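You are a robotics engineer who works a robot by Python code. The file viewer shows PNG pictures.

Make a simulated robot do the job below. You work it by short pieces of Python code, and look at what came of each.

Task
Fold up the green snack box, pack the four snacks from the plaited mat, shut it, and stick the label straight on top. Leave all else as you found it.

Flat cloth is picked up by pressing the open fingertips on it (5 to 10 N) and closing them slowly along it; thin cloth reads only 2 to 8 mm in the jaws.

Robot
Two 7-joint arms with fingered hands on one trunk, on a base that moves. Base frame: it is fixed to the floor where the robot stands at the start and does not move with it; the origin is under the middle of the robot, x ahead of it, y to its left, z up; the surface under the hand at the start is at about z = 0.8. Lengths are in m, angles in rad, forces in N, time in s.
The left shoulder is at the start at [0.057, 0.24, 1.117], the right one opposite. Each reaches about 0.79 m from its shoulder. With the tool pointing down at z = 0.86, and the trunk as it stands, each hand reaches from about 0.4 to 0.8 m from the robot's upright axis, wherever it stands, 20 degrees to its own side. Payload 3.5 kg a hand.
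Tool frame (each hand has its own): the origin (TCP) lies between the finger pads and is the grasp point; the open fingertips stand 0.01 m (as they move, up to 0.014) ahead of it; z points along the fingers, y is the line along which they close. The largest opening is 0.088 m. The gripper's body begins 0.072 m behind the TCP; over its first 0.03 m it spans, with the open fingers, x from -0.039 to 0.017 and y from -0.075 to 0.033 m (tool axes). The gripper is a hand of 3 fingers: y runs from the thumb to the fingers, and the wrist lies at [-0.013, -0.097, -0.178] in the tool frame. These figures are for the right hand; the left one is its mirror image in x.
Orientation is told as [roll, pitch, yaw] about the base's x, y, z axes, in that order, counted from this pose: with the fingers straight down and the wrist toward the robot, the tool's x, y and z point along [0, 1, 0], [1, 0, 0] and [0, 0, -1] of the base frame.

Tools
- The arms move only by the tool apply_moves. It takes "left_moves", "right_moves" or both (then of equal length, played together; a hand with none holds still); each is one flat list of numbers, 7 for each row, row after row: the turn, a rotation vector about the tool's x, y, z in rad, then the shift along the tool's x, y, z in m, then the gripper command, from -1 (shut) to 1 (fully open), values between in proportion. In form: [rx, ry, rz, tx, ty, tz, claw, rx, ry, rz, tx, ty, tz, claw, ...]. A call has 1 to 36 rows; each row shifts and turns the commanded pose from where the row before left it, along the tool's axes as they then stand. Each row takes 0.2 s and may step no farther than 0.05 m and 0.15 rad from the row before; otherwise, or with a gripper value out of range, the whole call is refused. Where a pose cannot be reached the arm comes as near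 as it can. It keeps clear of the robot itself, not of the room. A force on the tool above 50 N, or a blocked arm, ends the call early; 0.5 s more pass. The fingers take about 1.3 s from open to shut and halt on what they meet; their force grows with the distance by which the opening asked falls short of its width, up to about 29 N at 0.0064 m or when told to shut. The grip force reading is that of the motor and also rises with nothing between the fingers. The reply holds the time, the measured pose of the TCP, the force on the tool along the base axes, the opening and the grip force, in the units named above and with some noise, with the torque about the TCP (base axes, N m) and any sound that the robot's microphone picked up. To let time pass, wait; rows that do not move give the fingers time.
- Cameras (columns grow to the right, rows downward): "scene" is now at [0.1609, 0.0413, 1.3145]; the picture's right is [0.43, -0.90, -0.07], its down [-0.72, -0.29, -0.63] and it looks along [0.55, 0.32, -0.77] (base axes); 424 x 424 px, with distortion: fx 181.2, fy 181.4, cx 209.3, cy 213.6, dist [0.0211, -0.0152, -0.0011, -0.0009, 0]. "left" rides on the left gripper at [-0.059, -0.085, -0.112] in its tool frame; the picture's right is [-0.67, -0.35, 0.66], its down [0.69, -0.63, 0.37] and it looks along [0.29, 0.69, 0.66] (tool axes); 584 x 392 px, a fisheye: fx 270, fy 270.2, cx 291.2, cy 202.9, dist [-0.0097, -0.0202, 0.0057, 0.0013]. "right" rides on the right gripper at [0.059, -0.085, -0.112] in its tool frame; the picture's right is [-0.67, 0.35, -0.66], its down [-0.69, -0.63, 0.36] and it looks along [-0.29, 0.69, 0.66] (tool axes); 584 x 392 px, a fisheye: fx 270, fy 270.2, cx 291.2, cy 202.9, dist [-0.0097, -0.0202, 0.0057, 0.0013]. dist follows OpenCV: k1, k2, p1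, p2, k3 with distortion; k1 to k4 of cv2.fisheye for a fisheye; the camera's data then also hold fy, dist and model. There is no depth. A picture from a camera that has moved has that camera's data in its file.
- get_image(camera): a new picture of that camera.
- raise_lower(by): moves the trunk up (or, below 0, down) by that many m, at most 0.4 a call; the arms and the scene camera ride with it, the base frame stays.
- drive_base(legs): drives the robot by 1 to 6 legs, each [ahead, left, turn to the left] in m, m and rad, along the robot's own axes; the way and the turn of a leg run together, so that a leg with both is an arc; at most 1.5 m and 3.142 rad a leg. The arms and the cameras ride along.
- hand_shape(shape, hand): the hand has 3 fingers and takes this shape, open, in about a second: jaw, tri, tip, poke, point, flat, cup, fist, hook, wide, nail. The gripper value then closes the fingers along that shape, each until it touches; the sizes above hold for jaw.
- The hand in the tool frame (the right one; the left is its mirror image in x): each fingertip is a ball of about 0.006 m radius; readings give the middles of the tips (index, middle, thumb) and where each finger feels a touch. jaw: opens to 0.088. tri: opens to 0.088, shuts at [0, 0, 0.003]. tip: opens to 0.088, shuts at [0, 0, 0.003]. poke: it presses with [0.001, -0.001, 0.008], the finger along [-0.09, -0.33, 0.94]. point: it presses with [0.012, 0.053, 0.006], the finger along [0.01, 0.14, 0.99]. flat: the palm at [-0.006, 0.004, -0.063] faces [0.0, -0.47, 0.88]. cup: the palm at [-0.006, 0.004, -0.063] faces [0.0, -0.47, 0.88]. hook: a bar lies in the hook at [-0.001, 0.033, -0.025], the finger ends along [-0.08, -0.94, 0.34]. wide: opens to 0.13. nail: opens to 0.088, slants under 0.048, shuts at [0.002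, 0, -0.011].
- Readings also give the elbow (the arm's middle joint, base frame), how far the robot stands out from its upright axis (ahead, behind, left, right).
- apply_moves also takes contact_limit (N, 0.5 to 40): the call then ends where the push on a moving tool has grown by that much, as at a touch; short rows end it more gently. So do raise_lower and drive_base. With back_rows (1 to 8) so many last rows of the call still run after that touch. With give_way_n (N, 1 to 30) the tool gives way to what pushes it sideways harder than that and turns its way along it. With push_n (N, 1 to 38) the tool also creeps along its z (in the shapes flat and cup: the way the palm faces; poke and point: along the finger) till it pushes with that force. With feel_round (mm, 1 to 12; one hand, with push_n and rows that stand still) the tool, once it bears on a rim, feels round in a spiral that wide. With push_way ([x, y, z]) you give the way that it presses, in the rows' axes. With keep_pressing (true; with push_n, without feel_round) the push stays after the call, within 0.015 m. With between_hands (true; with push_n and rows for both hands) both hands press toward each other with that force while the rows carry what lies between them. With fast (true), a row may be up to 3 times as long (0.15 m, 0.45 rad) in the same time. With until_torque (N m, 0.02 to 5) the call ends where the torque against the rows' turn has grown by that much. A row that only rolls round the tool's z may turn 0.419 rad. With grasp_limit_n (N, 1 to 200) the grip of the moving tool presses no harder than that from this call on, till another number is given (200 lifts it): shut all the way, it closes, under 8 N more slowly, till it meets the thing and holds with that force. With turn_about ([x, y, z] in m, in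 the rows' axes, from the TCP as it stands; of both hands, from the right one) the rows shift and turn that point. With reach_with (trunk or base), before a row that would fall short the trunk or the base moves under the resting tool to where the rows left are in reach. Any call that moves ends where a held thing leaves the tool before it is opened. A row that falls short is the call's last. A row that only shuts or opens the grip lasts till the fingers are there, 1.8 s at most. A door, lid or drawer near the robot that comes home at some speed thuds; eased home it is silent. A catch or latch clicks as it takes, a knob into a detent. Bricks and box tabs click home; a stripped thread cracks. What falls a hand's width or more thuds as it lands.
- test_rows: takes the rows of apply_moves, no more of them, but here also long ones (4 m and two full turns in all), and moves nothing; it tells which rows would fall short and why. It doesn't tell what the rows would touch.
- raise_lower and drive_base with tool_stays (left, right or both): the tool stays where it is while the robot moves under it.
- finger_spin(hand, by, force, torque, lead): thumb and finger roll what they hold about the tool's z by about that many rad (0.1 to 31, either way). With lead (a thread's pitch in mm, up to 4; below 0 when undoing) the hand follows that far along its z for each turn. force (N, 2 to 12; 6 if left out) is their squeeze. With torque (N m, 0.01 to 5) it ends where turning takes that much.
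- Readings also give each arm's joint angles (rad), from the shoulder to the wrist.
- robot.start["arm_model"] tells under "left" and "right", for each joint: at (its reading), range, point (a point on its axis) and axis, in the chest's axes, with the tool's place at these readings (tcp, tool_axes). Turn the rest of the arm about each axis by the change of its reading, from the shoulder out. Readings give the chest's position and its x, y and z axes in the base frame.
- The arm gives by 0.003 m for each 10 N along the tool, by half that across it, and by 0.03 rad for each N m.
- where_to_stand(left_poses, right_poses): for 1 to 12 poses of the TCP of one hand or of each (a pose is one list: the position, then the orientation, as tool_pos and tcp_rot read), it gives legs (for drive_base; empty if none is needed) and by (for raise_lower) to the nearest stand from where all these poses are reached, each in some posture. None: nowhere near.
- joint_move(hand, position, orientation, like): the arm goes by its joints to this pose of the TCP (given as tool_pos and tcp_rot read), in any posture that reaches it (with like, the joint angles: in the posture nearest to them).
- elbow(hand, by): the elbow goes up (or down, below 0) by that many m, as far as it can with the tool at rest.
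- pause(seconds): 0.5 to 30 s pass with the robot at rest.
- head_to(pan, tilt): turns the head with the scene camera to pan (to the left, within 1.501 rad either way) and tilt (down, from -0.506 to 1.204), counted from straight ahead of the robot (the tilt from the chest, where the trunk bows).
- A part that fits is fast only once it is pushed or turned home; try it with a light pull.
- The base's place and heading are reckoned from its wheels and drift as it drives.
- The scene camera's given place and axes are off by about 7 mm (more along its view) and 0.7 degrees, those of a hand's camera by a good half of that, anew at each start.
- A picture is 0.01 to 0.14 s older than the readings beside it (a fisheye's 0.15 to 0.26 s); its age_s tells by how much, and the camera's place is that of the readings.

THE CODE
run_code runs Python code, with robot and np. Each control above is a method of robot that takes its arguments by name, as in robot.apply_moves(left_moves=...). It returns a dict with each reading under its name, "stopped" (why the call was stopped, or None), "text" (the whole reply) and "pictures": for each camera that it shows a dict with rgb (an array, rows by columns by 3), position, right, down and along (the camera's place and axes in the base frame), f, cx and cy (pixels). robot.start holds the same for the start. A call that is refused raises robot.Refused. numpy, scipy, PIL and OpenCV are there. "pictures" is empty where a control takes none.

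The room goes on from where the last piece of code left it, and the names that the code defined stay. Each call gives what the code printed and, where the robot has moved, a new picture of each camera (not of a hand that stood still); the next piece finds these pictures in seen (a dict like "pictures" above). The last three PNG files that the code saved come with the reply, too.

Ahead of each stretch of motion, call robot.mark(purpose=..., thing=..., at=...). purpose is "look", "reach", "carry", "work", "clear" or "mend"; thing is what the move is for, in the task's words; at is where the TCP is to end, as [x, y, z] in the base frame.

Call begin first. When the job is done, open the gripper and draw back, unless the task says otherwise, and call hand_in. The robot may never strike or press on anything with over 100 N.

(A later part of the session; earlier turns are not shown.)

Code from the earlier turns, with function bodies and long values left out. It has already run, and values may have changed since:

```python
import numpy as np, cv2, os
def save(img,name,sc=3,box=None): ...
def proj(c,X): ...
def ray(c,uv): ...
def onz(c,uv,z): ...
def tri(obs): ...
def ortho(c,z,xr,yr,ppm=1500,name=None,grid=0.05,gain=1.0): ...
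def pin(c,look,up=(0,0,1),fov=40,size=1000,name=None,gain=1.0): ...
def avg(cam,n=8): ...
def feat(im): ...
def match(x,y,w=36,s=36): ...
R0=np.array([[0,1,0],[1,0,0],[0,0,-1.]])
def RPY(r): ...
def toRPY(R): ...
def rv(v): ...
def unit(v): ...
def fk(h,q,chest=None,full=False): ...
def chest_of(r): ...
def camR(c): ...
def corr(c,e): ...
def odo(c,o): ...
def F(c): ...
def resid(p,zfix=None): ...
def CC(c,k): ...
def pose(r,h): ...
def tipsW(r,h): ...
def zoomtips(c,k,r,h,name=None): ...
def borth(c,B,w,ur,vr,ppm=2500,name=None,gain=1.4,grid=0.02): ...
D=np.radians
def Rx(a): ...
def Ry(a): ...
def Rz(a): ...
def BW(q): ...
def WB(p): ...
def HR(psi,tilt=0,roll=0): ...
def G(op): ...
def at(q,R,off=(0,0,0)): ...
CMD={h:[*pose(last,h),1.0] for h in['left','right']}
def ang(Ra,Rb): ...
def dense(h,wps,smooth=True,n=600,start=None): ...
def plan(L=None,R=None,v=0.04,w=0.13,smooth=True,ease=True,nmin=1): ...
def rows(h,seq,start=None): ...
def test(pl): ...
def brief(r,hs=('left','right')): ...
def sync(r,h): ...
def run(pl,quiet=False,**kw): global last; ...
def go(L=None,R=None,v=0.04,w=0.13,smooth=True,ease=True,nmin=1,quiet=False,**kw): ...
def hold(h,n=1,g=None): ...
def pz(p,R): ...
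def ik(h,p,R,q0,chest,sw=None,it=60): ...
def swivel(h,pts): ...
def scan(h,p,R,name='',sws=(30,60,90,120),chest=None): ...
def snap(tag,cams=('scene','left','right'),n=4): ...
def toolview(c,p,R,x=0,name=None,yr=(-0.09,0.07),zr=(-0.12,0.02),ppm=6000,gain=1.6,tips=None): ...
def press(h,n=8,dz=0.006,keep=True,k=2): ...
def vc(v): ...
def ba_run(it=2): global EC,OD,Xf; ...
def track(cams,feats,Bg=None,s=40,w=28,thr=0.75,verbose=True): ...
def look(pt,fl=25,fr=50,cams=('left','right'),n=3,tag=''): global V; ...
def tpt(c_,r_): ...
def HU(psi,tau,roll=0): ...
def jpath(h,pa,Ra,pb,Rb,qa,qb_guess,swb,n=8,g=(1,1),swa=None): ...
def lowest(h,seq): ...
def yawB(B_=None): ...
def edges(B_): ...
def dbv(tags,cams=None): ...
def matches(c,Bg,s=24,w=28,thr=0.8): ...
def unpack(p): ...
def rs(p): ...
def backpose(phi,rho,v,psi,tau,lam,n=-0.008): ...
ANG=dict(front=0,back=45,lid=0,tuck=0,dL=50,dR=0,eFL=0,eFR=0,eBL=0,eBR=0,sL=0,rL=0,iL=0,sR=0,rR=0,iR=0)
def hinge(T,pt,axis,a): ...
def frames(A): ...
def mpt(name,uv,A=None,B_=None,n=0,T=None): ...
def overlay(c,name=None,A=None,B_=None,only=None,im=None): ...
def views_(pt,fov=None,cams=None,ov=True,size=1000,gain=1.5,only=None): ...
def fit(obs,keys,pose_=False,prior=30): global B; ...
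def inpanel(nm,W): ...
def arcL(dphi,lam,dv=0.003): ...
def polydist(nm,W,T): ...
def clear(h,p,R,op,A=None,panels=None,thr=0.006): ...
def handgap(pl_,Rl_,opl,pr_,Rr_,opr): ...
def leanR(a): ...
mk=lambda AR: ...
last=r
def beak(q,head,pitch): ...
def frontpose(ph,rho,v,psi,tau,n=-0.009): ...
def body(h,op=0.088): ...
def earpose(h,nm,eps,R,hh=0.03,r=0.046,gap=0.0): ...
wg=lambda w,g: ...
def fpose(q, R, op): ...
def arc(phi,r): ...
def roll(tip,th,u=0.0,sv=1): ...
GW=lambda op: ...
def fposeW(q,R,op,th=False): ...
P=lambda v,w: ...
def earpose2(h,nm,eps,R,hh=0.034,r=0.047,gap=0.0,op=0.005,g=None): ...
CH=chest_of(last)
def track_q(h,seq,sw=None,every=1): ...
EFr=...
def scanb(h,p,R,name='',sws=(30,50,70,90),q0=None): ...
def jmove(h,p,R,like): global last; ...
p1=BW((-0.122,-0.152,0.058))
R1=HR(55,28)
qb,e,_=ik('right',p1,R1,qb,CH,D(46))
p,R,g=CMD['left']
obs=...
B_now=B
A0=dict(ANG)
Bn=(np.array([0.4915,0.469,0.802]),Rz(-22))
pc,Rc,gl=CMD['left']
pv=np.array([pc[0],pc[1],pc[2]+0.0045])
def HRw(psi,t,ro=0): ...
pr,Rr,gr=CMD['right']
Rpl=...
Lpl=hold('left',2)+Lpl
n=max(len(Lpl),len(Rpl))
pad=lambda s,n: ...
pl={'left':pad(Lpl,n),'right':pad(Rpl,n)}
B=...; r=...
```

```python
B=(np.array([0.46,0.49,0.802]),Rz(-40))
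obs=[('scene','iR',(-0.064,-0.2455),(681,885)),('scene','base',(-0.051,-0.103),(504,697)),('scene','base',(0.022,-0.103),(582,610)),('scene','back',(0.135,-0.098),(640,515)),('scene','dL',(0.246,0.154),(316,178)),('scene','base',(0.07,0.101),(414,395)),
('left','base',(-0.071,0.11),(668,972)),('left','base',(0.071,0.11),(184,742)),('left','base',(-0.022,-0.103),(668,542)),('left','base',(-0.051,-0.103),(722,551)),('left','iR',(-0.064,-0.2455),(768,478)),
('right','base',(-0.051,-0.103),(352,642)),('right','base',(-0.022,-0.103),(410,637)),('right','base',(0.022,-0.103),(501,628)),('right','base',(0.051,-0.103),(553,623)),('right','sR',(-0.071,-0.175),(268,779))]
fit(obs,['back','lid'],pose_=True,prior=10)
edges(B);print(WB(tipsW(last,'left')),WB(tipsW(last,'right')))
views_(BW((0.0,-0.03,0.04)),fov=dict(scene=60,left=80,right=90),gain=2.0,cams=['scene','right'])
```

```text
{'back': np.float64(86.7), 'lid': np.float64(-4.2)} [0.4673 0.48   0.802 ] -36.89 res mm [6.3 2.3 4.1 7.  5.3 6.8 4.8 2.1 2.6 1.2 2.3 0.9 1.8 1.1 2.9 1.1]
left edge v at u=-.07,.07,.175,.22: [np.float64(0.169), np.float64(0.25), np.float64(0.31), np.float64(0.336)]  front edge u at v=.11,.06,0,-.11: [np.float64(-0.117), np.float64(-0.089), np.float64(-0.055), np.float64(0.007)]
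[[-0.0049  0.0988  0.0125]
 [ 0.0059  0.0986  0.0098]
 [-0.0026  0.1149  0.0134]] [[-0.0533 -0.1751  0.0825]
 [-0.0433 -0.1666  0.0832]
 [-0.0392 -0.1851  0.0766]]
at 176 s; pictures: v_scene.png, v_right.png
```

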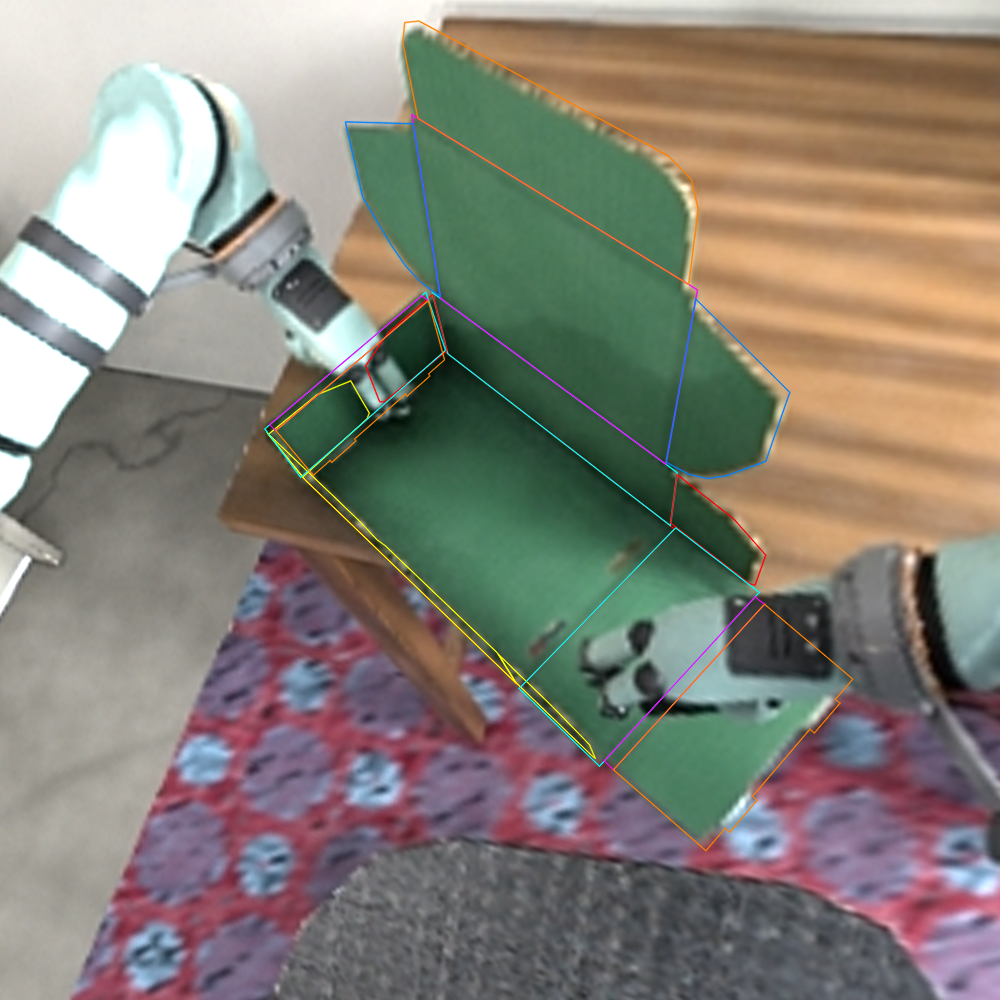

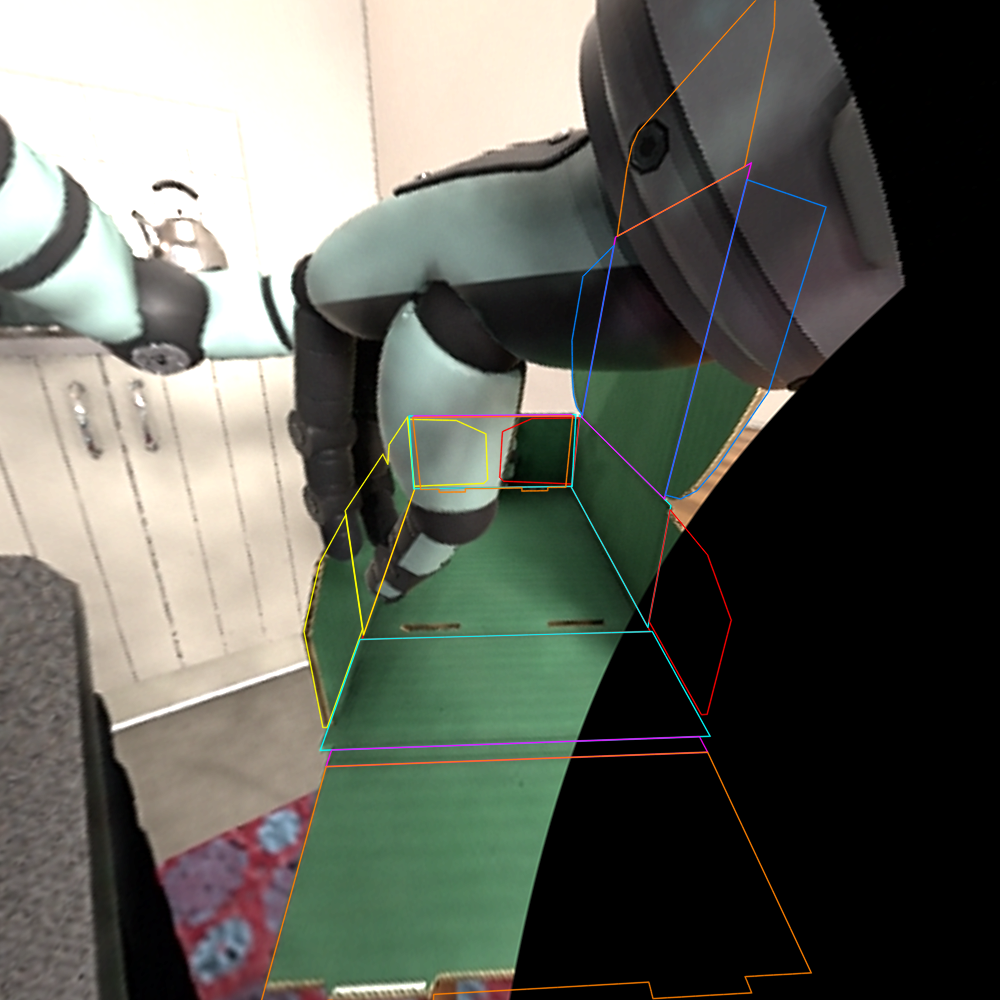

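```python
pc,Rc,gl=CMD['left']
pl=plan(L=[(pc+[0,0,-0.0015],Rz(3)@Rc,gl),(pc+[0,0,-0.0025],Rz(14)@Rc,gl)],v=0.003,w=0.045)
robot.mark(purpose='mend',thing='green snack box',at=pl['left'][-1][0].tolist())
r=run(pl)
V=snap('rot2');B=(np.array([0.49,0.469,0.802]),Rz(-23));ANG.update(back=85,lid=1.5)
views_(BW((0.0,-0.03,0.04)),fov=dict(scene=60,left=80,right=90),gain=2.0)
```

```text
t 177.9 stopped: None {}
  left tcpB [-0.0057  0.1087  0.0117] err [-1.6  1.4 -0.8] 0.014 F [0.8 0.9 1.9] open 0.0097 27.2 elbow [0.3064, 0.7685, 0.9322]
    tipsB [[-0.0063, 0.0954, 0.0101], [0.0054, 0.1057, 0.011], [-0.0127, 0.1114, 0.0117]] q [0.709, 0.712, -0.323, 1.573, 2.196, -2.056, -0.553]
   > left_touch: [[-0.0068, 0.0094, 0.0019], [0.0078, 0.0042, 0.0012], [-0.0043, -0.0027, -0.0006]]
   > left joints allow a turn about the tool's z of: [3.316, -3.142]
at 178 s; pictures: scene, left, v_scene.png, v_left.png, v_right.png
```

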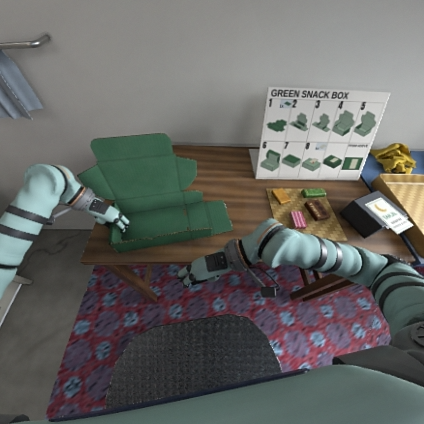

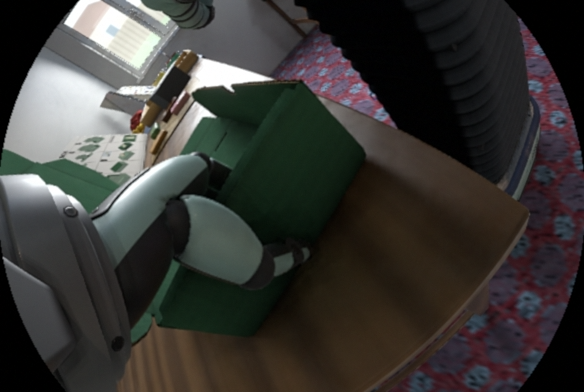

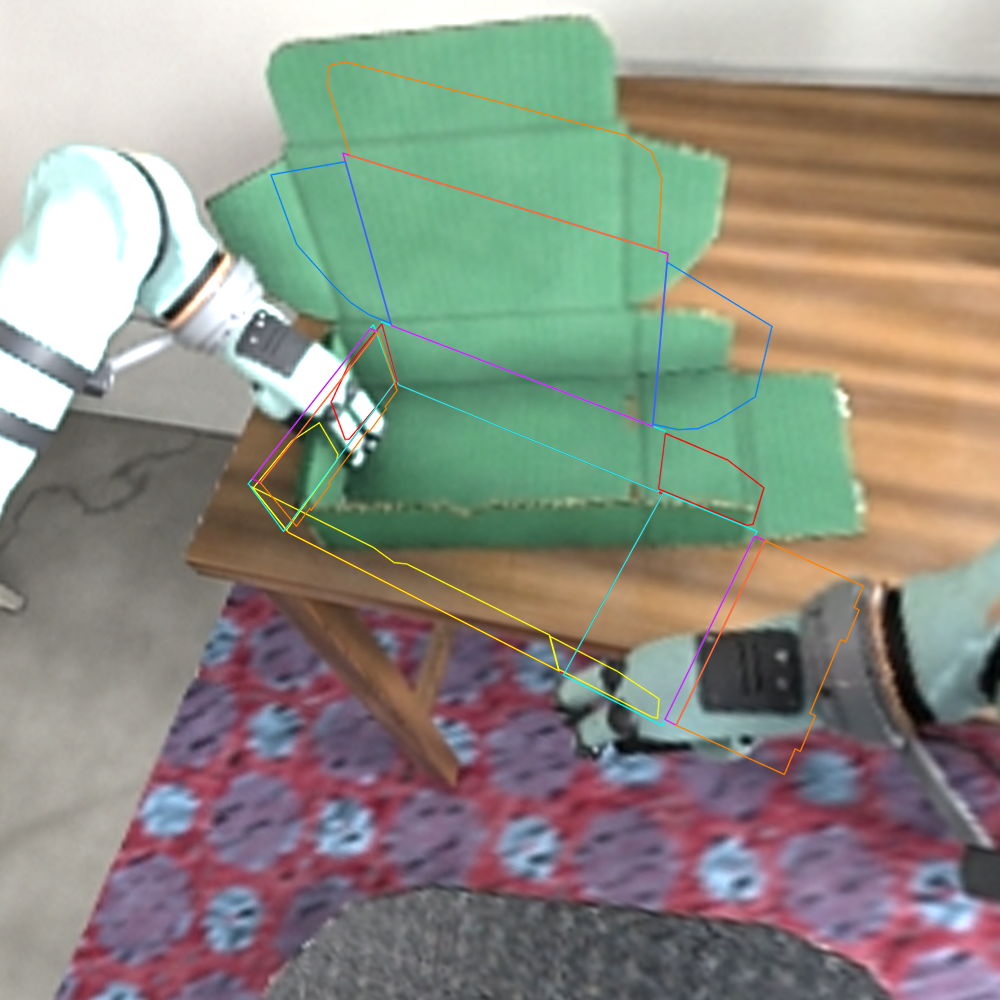

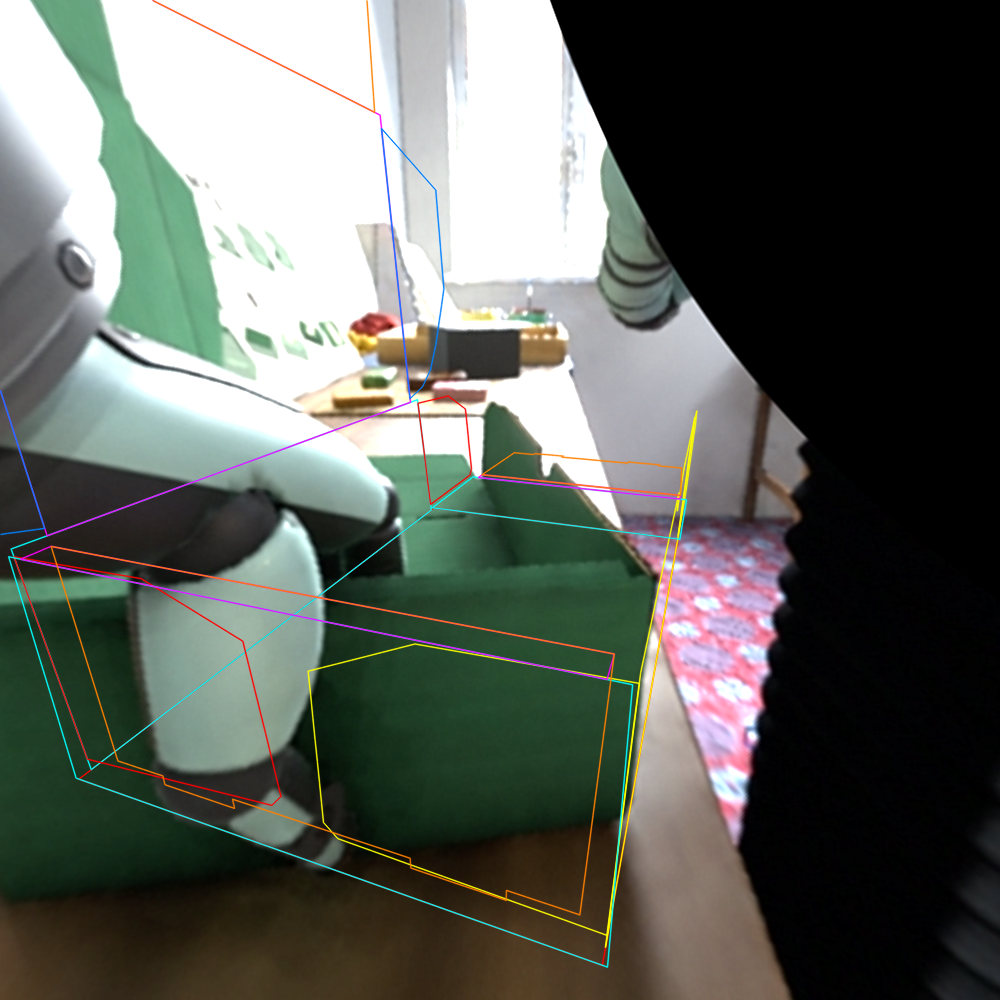

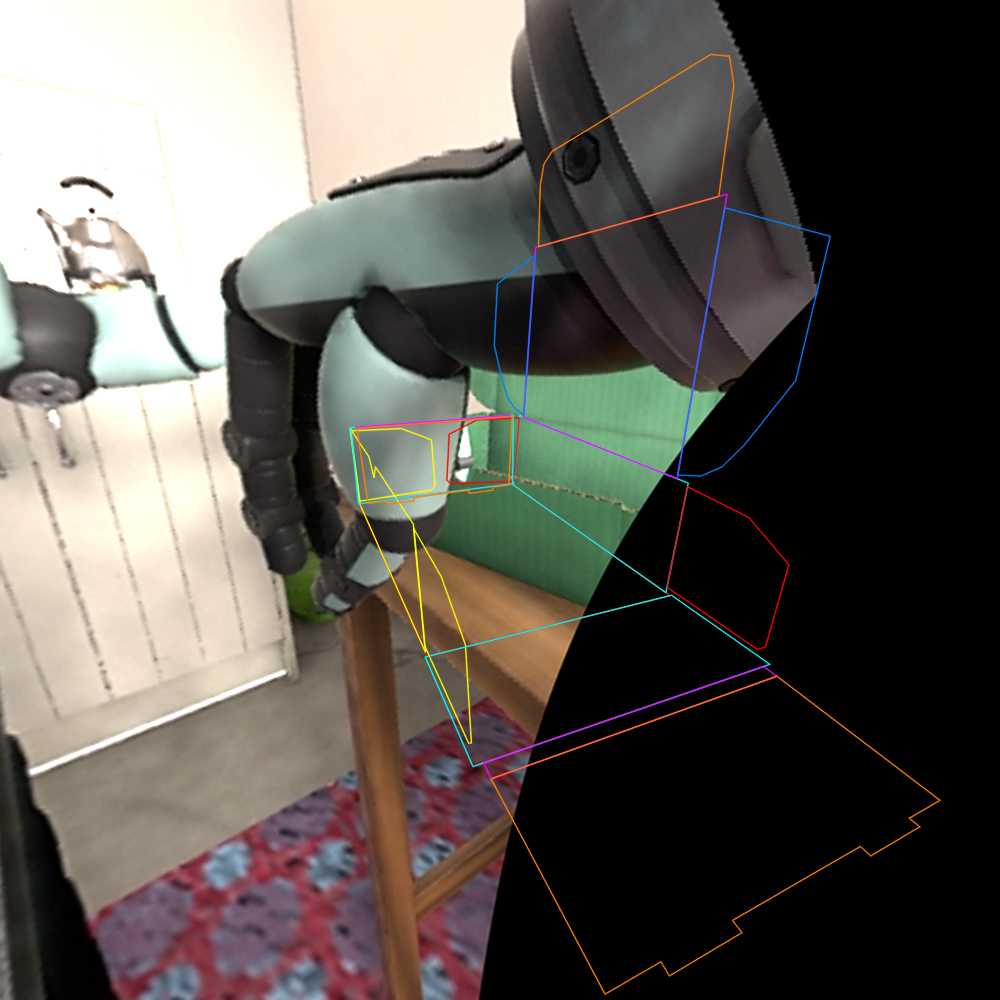

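```python
B=(np.array([0.538,0.461,0.802]),Rz(5))
obs=[('scene','iR',(-0.064,-0.2455),(862,532)),('scene','iR',(0.064,-0.2455),(838,374)),('scene','back',(0.135,-0.098),(626,306)),('scene','dL',(0.246,0.154),(207,204)),('scene','front',(-0.07,0.108),(322,545)),('scene','base',(0.07,-0.108),(643,372)),
('left','base',(-0.071,0.11),(617,818)),('left','front',(-0.135,0.1065),(652,574)),('left','iR',(-0.064,-0.2455),(465,456)),('left','base',(-0.07,-0.108),(513,538))]
fit(obs,['back','lid'],pose_=True,prior=10)
sync(last,'left');p,R,g=CMD['left']
W=[(p+[0,0,0.002],R,G(0.024)),(p+[0,0,0.035],HR(-100,0),G(0.034)),(BW((-0.004,0.104,0.082)),HR(-94,0),G(0.045)),(BW((-0.008,0.066,0.098)),HR(-90,1),G(0.07)),(BW((-0.008,0.036,0.075)),HR(-90,1.2),1),(BW((-0.008,0.033,0.014)),HR(-90,1.2),1)]
Lp=[(p,R,G(0.016)),(p,R,G(0.024))]
c0=list(CMD['left']);CMD['left']=list(Lp[-1]);Lp+=plan(L=W[1:],v=0.02,w=0.1)['left'];CMD['left']=c0
EFr=[earpose2('right','eFR',0,HR(62,28),gap=0.016)]+[earpose2('right','eFR',e,HR(ps,30)) for e,ps in((20,62),(45,66),(72,72),(98,78),(120,82),(137,84))]
Rp=plan(R=[(BW((-0.15,-0.145,0.06)),HR(68,27),GW(0.005)),EFr[0]],v=0.015,w=0.06)['right']
n=max(len(Lp),len(Rp));pl={'left':pad(Lp,n),'right':hold('right',n-len(Rp))+Rp}
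for p,R,g in pl['left']: print(np.round(WB(p),3),round(g,2),clear('left',p,R,(g+1)*0.044,None,['sL','rL','iL','back','lid','dL','front'],0.004))
r=test(pl)
```

```text
{'back': np.float64(85.2), 'lid': np.float64(3.4)} [0.5354 0.4627 0.802 ] 3.99 res mm [ 3.3  1.5  0.3  5.6  1.8  2.   3.2  2.9  4.7 17.3]
[0.    0.108 0.012] -0.64 ['thumb/sL 3', 'idx/iL -1', 'mid/iL 3', 'iPIP/iL 2', 'iDIP/iL -1', 'iProx/iL 3', 'flange/dL -2', 'wrist/dL 3']
[0.    0.108 0.012] -0.45 ['idx/iL 3', 'iPIP/iL 4', 'iDIP/iL 2', 'iProx/iL 4', 'flange/dL -2', 'wrist/dL 3']
[0.    0.108 0.019] -0.4 ['iDIP/iL 3', 'flange/dL 1']
[0.    0.108 0.039] -0.28 []
[-0.001  0.108  0.058] -0.15 []
[-0.003  0.105  0.076] -0.03 []
[-0.005  0.094  0.09 ] 0.23 []
[-0.007  0.076  0.097] 0.45 []
[-0.008  0.057  0.096] 0.69 []
[-0.008  0.042  0.085] 0.87 []
[-0.008  0.035  0.068] 1.0 []
[-0.008  0.034  0.048] 1.0 []
[-0.008  0.033  0.029] 1.0 []
[-0.008  0.033  0.019] 1.0 []
[-0.008  0.033  0.014] 1.0 []
every row is in reach
left fingertips at the last pose, as now bent (base frame): [[0.52, 0.482, 0.813], [0.535, 0.487, 0.814], [0.52, 0.499, 0.815]]
right fingertips at the last pose, as now bent (base frame): [[0.432, 0.307, 0.835], [0.445, 0.301, 0.835], [0.43, 0.289, 0.828]]
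at 178 s; pictures: scene
```

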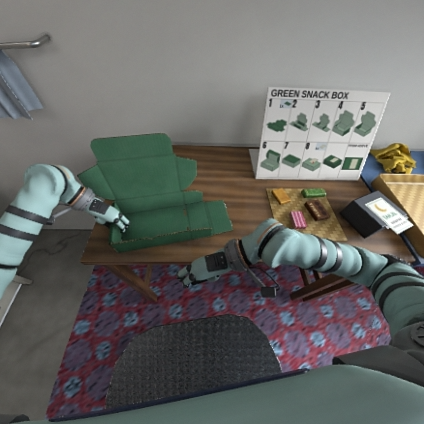

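```python
robot.mark(purpose='reach',thing='green snack box: hold the floor down',at=pl['left'][-1][0].tolist())
r=run(pl)
r=press('left',n=16,dz=0.006,keep=False,k=2)
V=snap('hold2')
views_(BW((0.0,-0.03,0.04)),fov=dict(scene=55,left=90,right=90),gain=2.0)
```

```text
t 181.9 stopped: None {}
  left tcpB [-0.0086  0.0323  0.0129] err [-0.5 -0.7 -1.1] 0.008 F [ 0.5 -0.1 -0.5] open 0.0825 0.1 elbow [0.2979, 0.7426, 0.9063]
    tipsB [[-0.0139, -0.0176, 0.012], [-0.0002, -0.0181, 0.0104], [-0.0084, 0.0821, 0.0116]] q [0.663, 0.606, -0.368, 1.778, 1.826, -1.787, -0.23]
  right tcpB [-0.1131 -0.1606  0.0329] err [ 1.  -1.1  0.2] 0.001 F [-0.1 -0.2 -0.1] open 0.0056 0.1 elbow [0.1964, -0.0861, 0.9119]
    tipsB [[-0.1125, -0.1497, 0.0334], [-0.1009, -0.1558, 0.0341], [-0.1163, -0.1662, 0.0267]] q [0.302, 0.859, -0.559, 2.285, 1.246, -0.766, -0.08]
   > left joints allow a turn about the tool's z of: [3.84, -2.269]
   > right joints allow a turn about the tool's z of: [1.396, -5.585]
t 182.9 stopped: None {}
  left tcpB [-0.009   0.0316  0.0091] err [0. 0. 0.] 0.0 F [ 0.2  1.9 19.9] open 0.08 0.0 elbow [0.2973, 0.7422, 0.9025]
    tipsB [[-0.0141, -0.0183, 0.0088], [-0.0004, -0.019, 0.0085], [-0.0094, 0.0827, 0.0066]] q [0.654, 0.597, -0.363, 1.765, 1.815, -1.77, -0.26]
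   > left_mean force: [0.45, 1.44, 20.37]
   > left_touch: [-, [0.0063, 0.0521, 0.0084], [-0.0031, -0.0548, 0.0058]]
   > right_mean force: [-0.22, -0.08, -0.22]
   > left joints allow a turn about the tool's z of: [3.84, -2.269]
at 184 s; pictures: scene, right, left, v_scene.png, v_left.png, v_right.png
```

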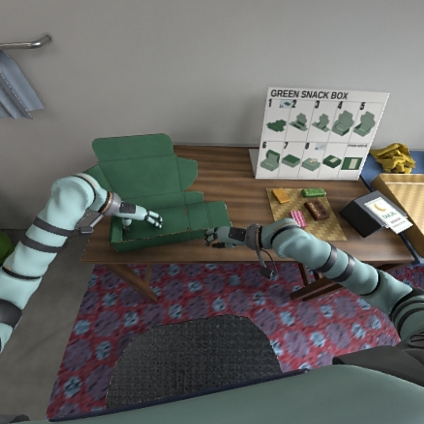

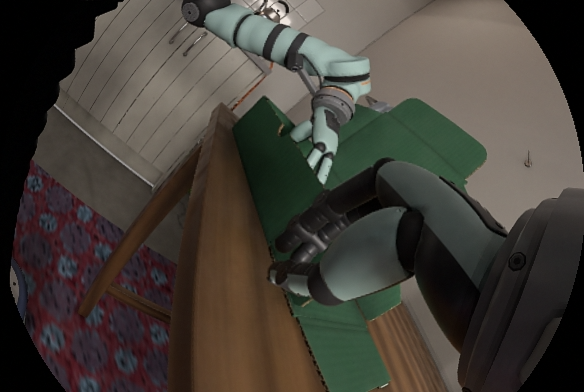

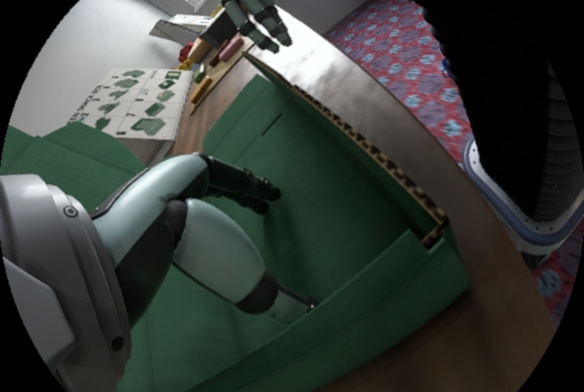

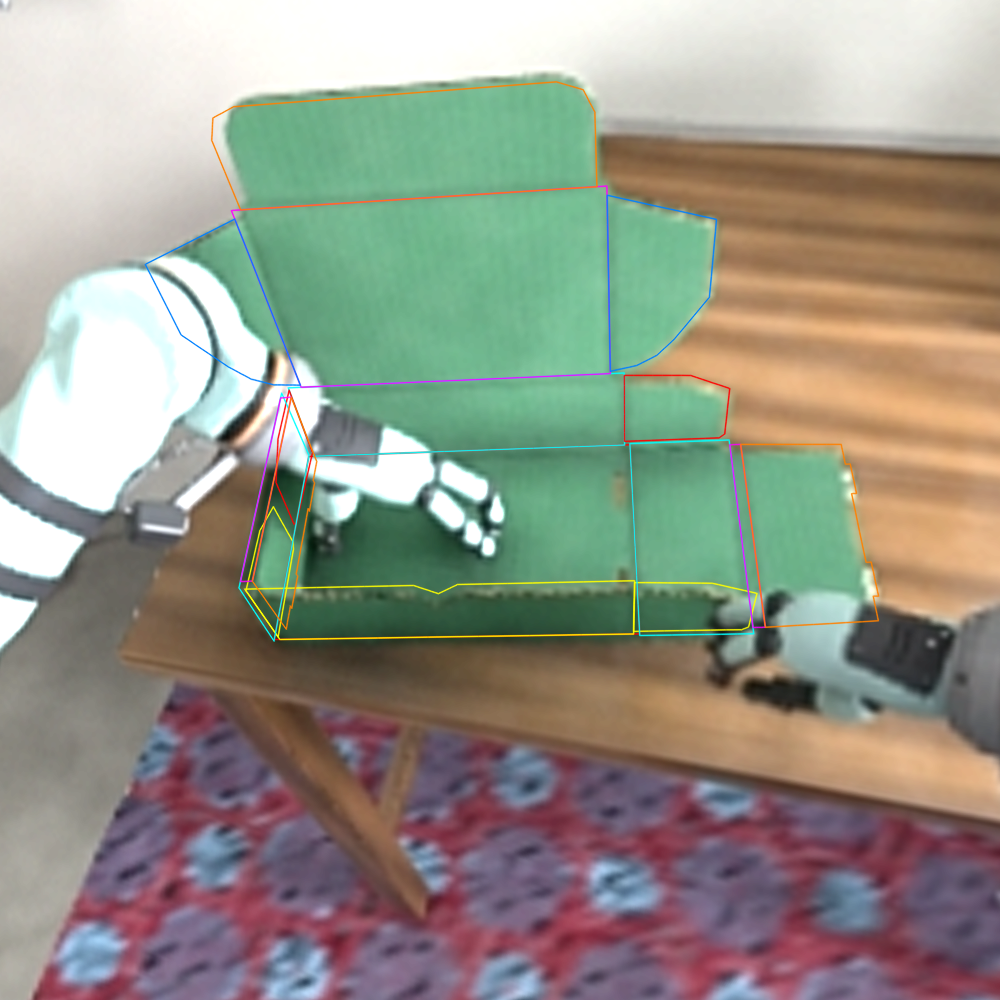

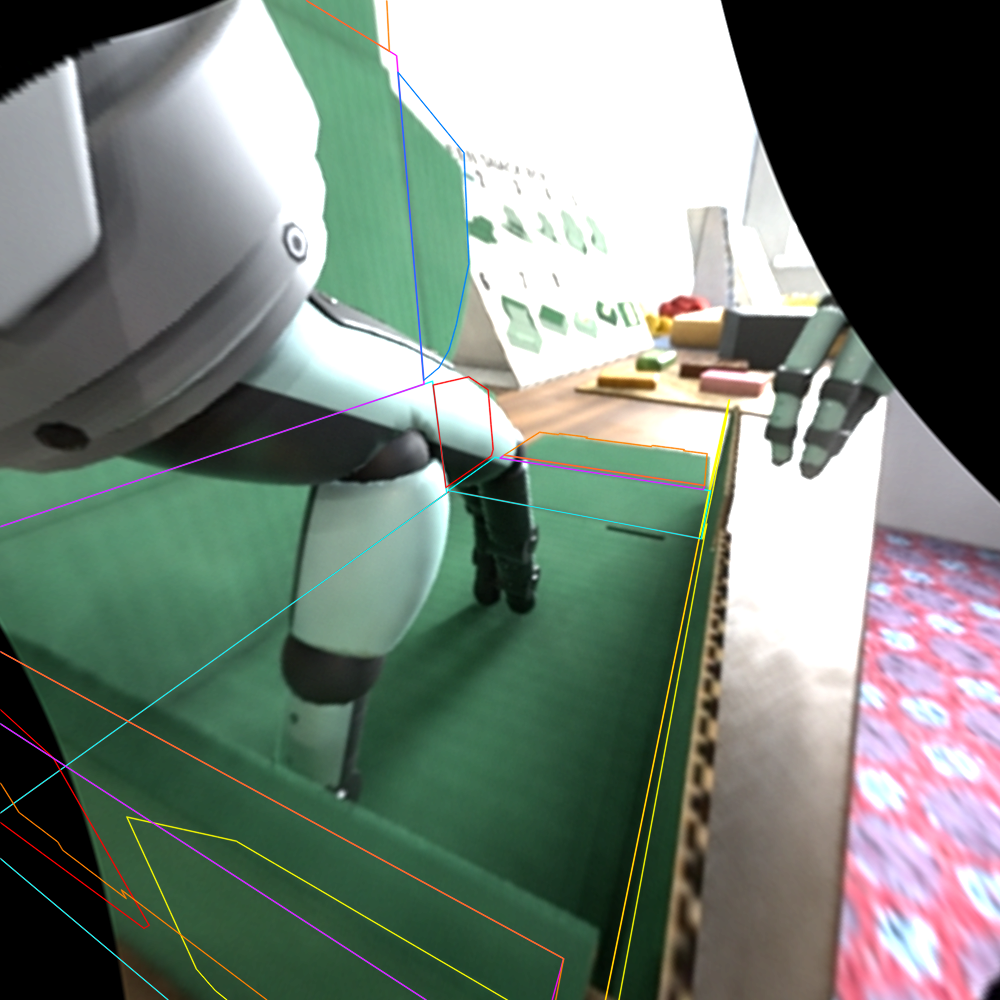

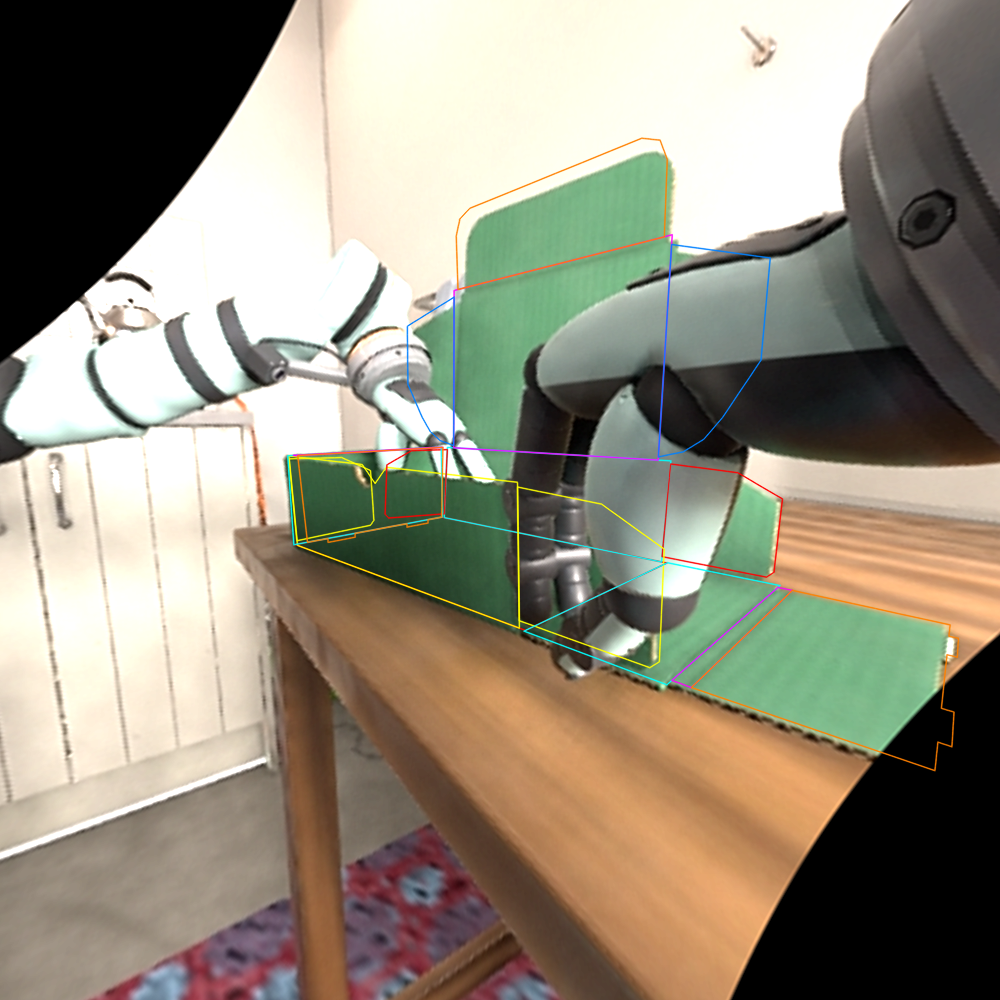

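```python
ANG.update(front=85,lid=1,tuck=0);B=(B[0]+B[1]@[-0.001,0.001,0],B[1])
EFr=[earpose2('right','eFR',e,HR(ps,30)) for e,ps in((20,62),(45,66),(72,72),(98,78),(120,82),(137,84))]
pl=plan(R=EFr,v=0.014,w=0.08)
robot.mark(purpose='work',thing='green snack box: front right ear',at=pl['right'][-1][0].tolist())
r=run(pl);print(r['left_contact_force'])
V=snap('eFR2')
ANG.update(eFR=135)
views_(BW((0.0,-0.08,0.04)),fov=dict(scene=50,left=70,right=80),gain=2.0)
```

```text
t 187.9 stopped: None {}
  right tcpB [-0.0326 -0.088   0.0364] err [ 0.  -0.6 -0.7] 0.006 F [ 0.9 -0.4 -0.9] open 0.0072 0.1 elbow [0.3221, -0.0159, 0.925]
    tipsB [[-0.0378, -0.078, 0.0378], [-0.0218, -0.08, 0.0391], [-0.0335, -0.0941, 0.0299]] q [0.764, 0.658, -0.735, 1.751, 1.95, -0.932, -0.667]
   > left_touch: [-, [0.0068, 0.053, 0.008], [-0.0025, -0.0547, 0.006]]
   > right_touch: [[0.0114, 0.0198, -0.006], -, -]
   > right joints allow a turn about the tool's z of: [2.094, -3.665]
[-0.7, 3.0, 20.6]
at 189 s; pictures: scene, right, v_scene.png, v_left.png, v_right.png
```

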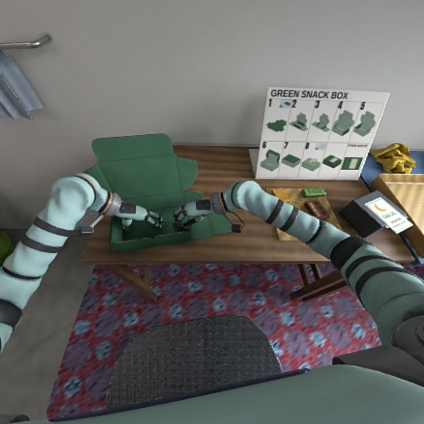

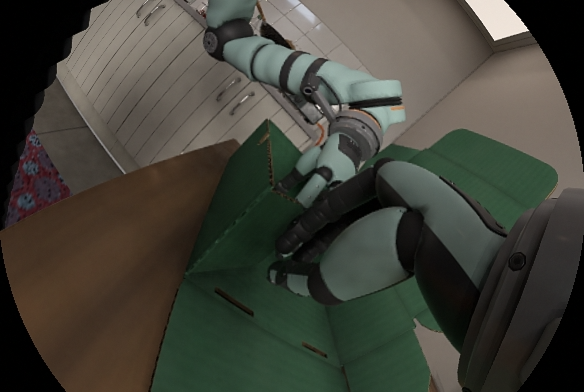

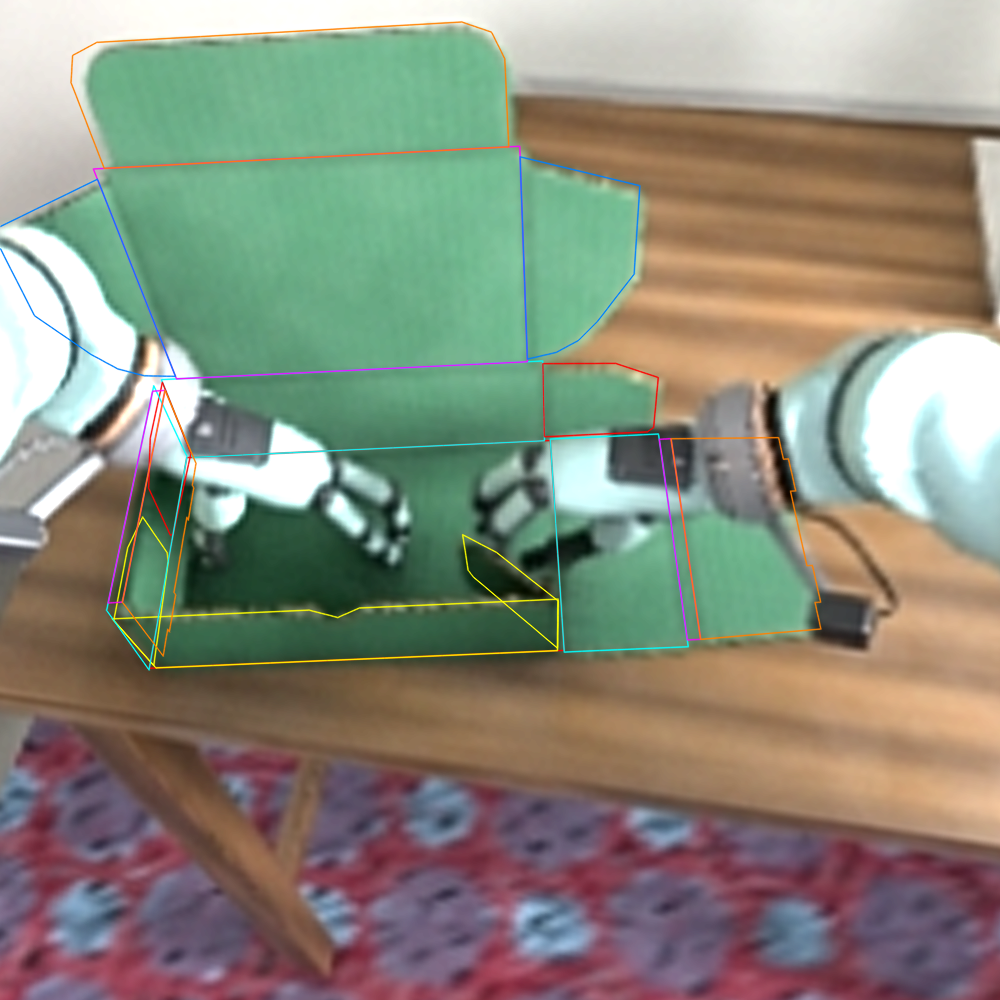

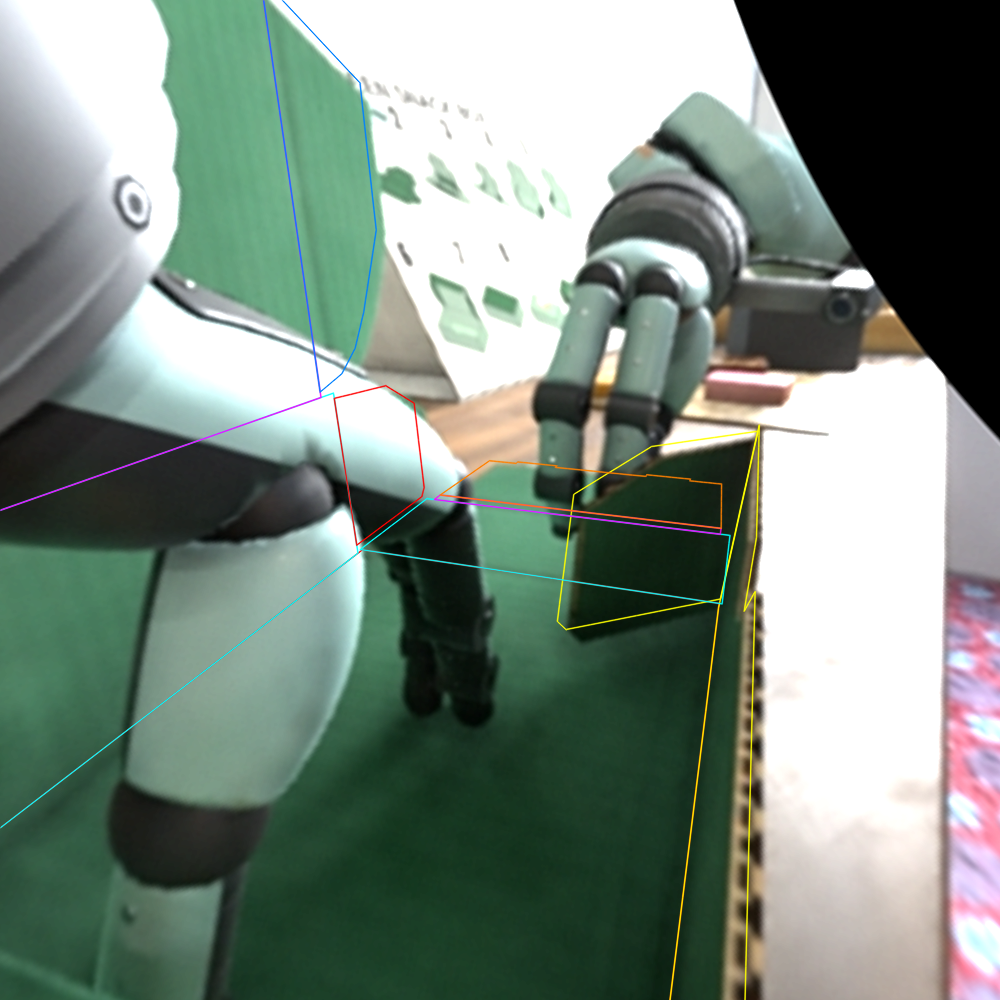

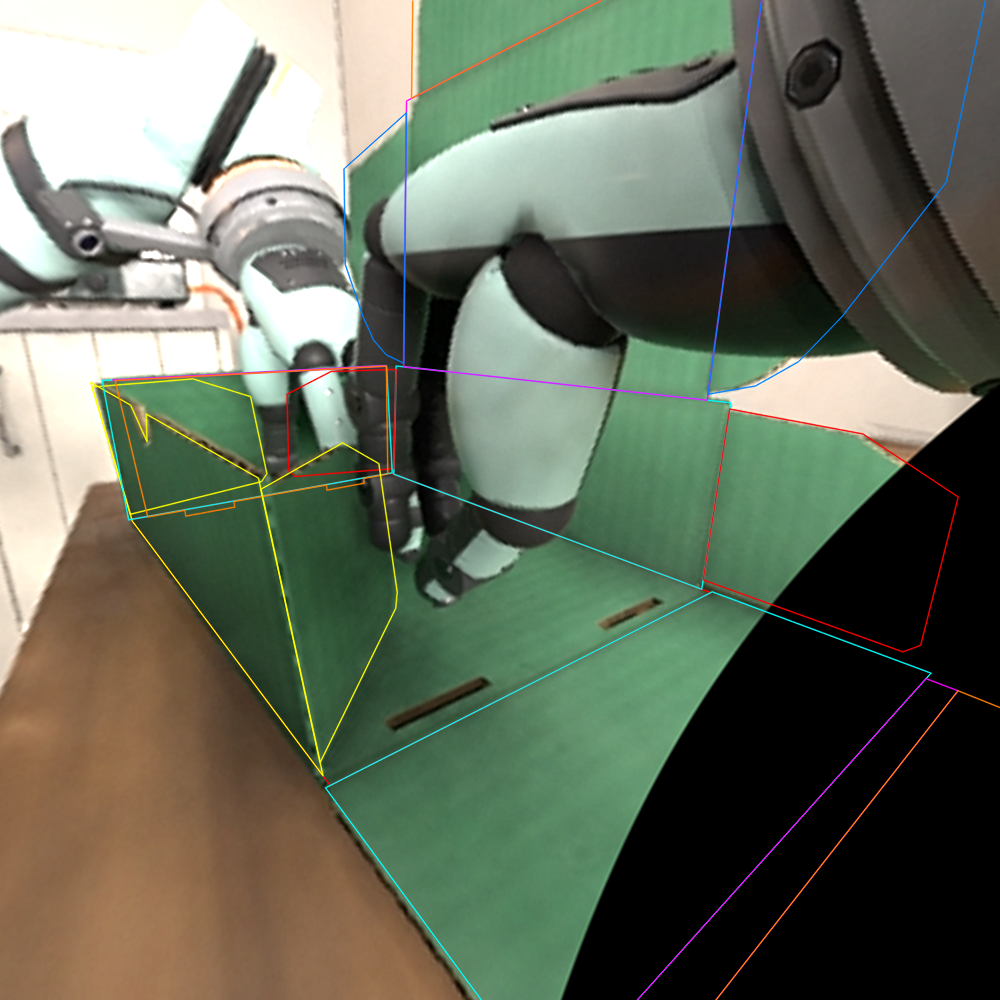

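```python
ANG.update(eFR=77);g5=GW(0.005)
EB0=earpose2('right','eBR',0,HR(76,28),gap=0.003)
W=[(BW((-0.022,-0.118,0.038)),HR(84,30),g5),(BW((0.0,-0.16,0.04)),HR(82,30),g5),(BW((0.045,-0.203,0.04)),HR(79,29),g5),(BW((0.092,-0.203,0.037)),HR(76,28),g5),(BW((0.102,-0.178,0.034)),HR(76,28),g5),EB0]
pl=plan(R=W,v=0.02,w=0.08)
for p,R,g in pl['right']: print(np.round(WB(p),3),clear('right',p,R,0.005,None,['back','lid','dR','eBR','sR','iR'],0.01))
track_q('right',pl['right'],50,4)
r=test(pl)
```

```text
[-0.031 -0.094  0.037] []
[-0.025 -0.112  0.038] []
[-0.018 -0.128  0.039] []
[-0.01  -0.145  0.039] []
[ 0.   -0.16  0.04] []
[ 0.011 -0.175  0.04 ] []
[ 0.022 -0.189  0.04 ] []
[ 0.036 -0.201  0.04 ] []
[ 0.054 -0.204  0.04 ] []
[ 0.072 -0.204  0.039] []
[ 0.091 -0.203  0.037] []
[ 0.1   -0.189  0.035] []
[ 0.1   -0.171  0.033] []
[ 0.094 -0.163  0.032] ['iPIP/eBR 6', 'iDIP/eBR 6']
[ 0.091 -0.16   0.032] ['idx/eBR 7', 'thumb/eBR 9', 'iPIP/eBR 3', 'tIP/eBR 6', 'iDIP/eBR 3']
0 [-0.031 -0.094  0.037] e0.000 [ 0.71  0.59 -0.62  1.74  1.93 -1.07 -0.63] wr [0.52 0.19 0.94] elb [ 0.31 -0.    0.91]
4 [ 0.   -0.16  0.04] e0.000 [ 0.68  0.65 -0.48  1.64  2.09 -1.21 -0.72] wr [0.55 0.13 0.95] elb [ 0.3  -0.02  0.91]
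8 [ 0.054 -0.204  0.04 ] e0.000 [ 0.77  0.65 -0.44  1.4   2.18 -1.3  -0.79] wr [0.59 0.09 0.95] elb [ 0.33 -0.02  0.93]
12 [ 0.1   -0.171  0.033] e0.000 [ 0.92  0.56 -0.53  1.19  2.15 -1.22 -0.85] wr [0.63 0.13 0.95] elb [0.36 0.02 0.95]
14 [ 0.091 -0.16   0.032] e0.000 [ 0.9   0.56 -0.54  1.25  2.11 -1.18 -0.82] wr [0.62 0.14 0.95] elb [0.36 0.02 0.94]
every row is in reach
right fingertips at the last pose, as now bent (base frame): [[0.633, 0.32, 0.835], [0.648, 0.318, 0.835], [0.635, 0.303, 0.828]]
at 191 s; pictures: scene
```

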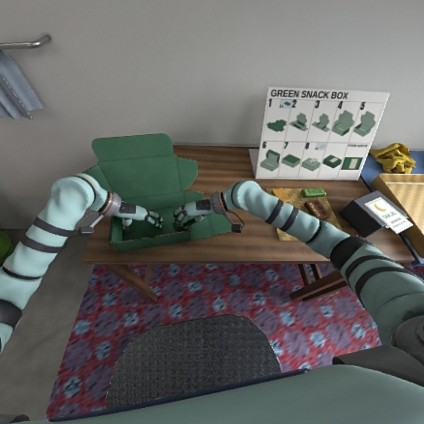

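```python
n=len(pl['right']);p,R,g=CMD['left']
pl['left']=[(p+np.array([0,0,0.0055])*np.clip((i-(n-5))/3,0,1),R,g) for i in range(n)]
robot.mark(purpose='reach',thing='green snack box: back right ear',at=pl['right'][-1][0].tolist())
r=run(pl)
V=snap('preEB')
views_(BW((0.0,-0.08,0.04)),fov=dict(scene=50,left=70,right=90),gain=2.0)
```

```text
t 194.6 stopped: None {}
  right tcpB [ 0.0917 -0.1606  0.0327] err [ 0.6 -0.5  0.7] 0.002 F [-0.1 -0.4  0.3] open 0.0065 0.2 elbow [0.3622, 0.0121, 0.9489]
    tipsB [[0.088, -0.1499, 0.0338], [0.1036, -0.154, 0.035], [0.09, -0.1667, 0.0264]] q [0.927, 0.602, -0.62, 1.255, 2.173, -1.119, -0.857]
  left tcpB [-0.006   0.0306  0.0089] err [ 2.   0.1 -5.7] 0.004 F [ 0.9 -1.9  9.9] open 0.0785 0.0 elbow [0.2946, 0.7441, 0.9069]
    tipsB [[-0.0113, -0.0193, 0.0085], [0.0028, -0.0187, 0.0062], [-0.0063, 0.0783, 0.0062]] q [0.654, 0.604, -0.365, 1.775, 1.82, -1.772, -0.251]
   > left_touch: [-, [0.0076, 0.052, 0.0094], [-0.0026, -0.051, 0.0074]]
   > left joints allow a turn about the tool's z of: [3.84, -2.269]
   > right joints allow a turn about the tool's z of: [0.524, -1.222]
at 196 s; pictures: scene, right, v_scene.png, v_left.png, v_right.png
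```

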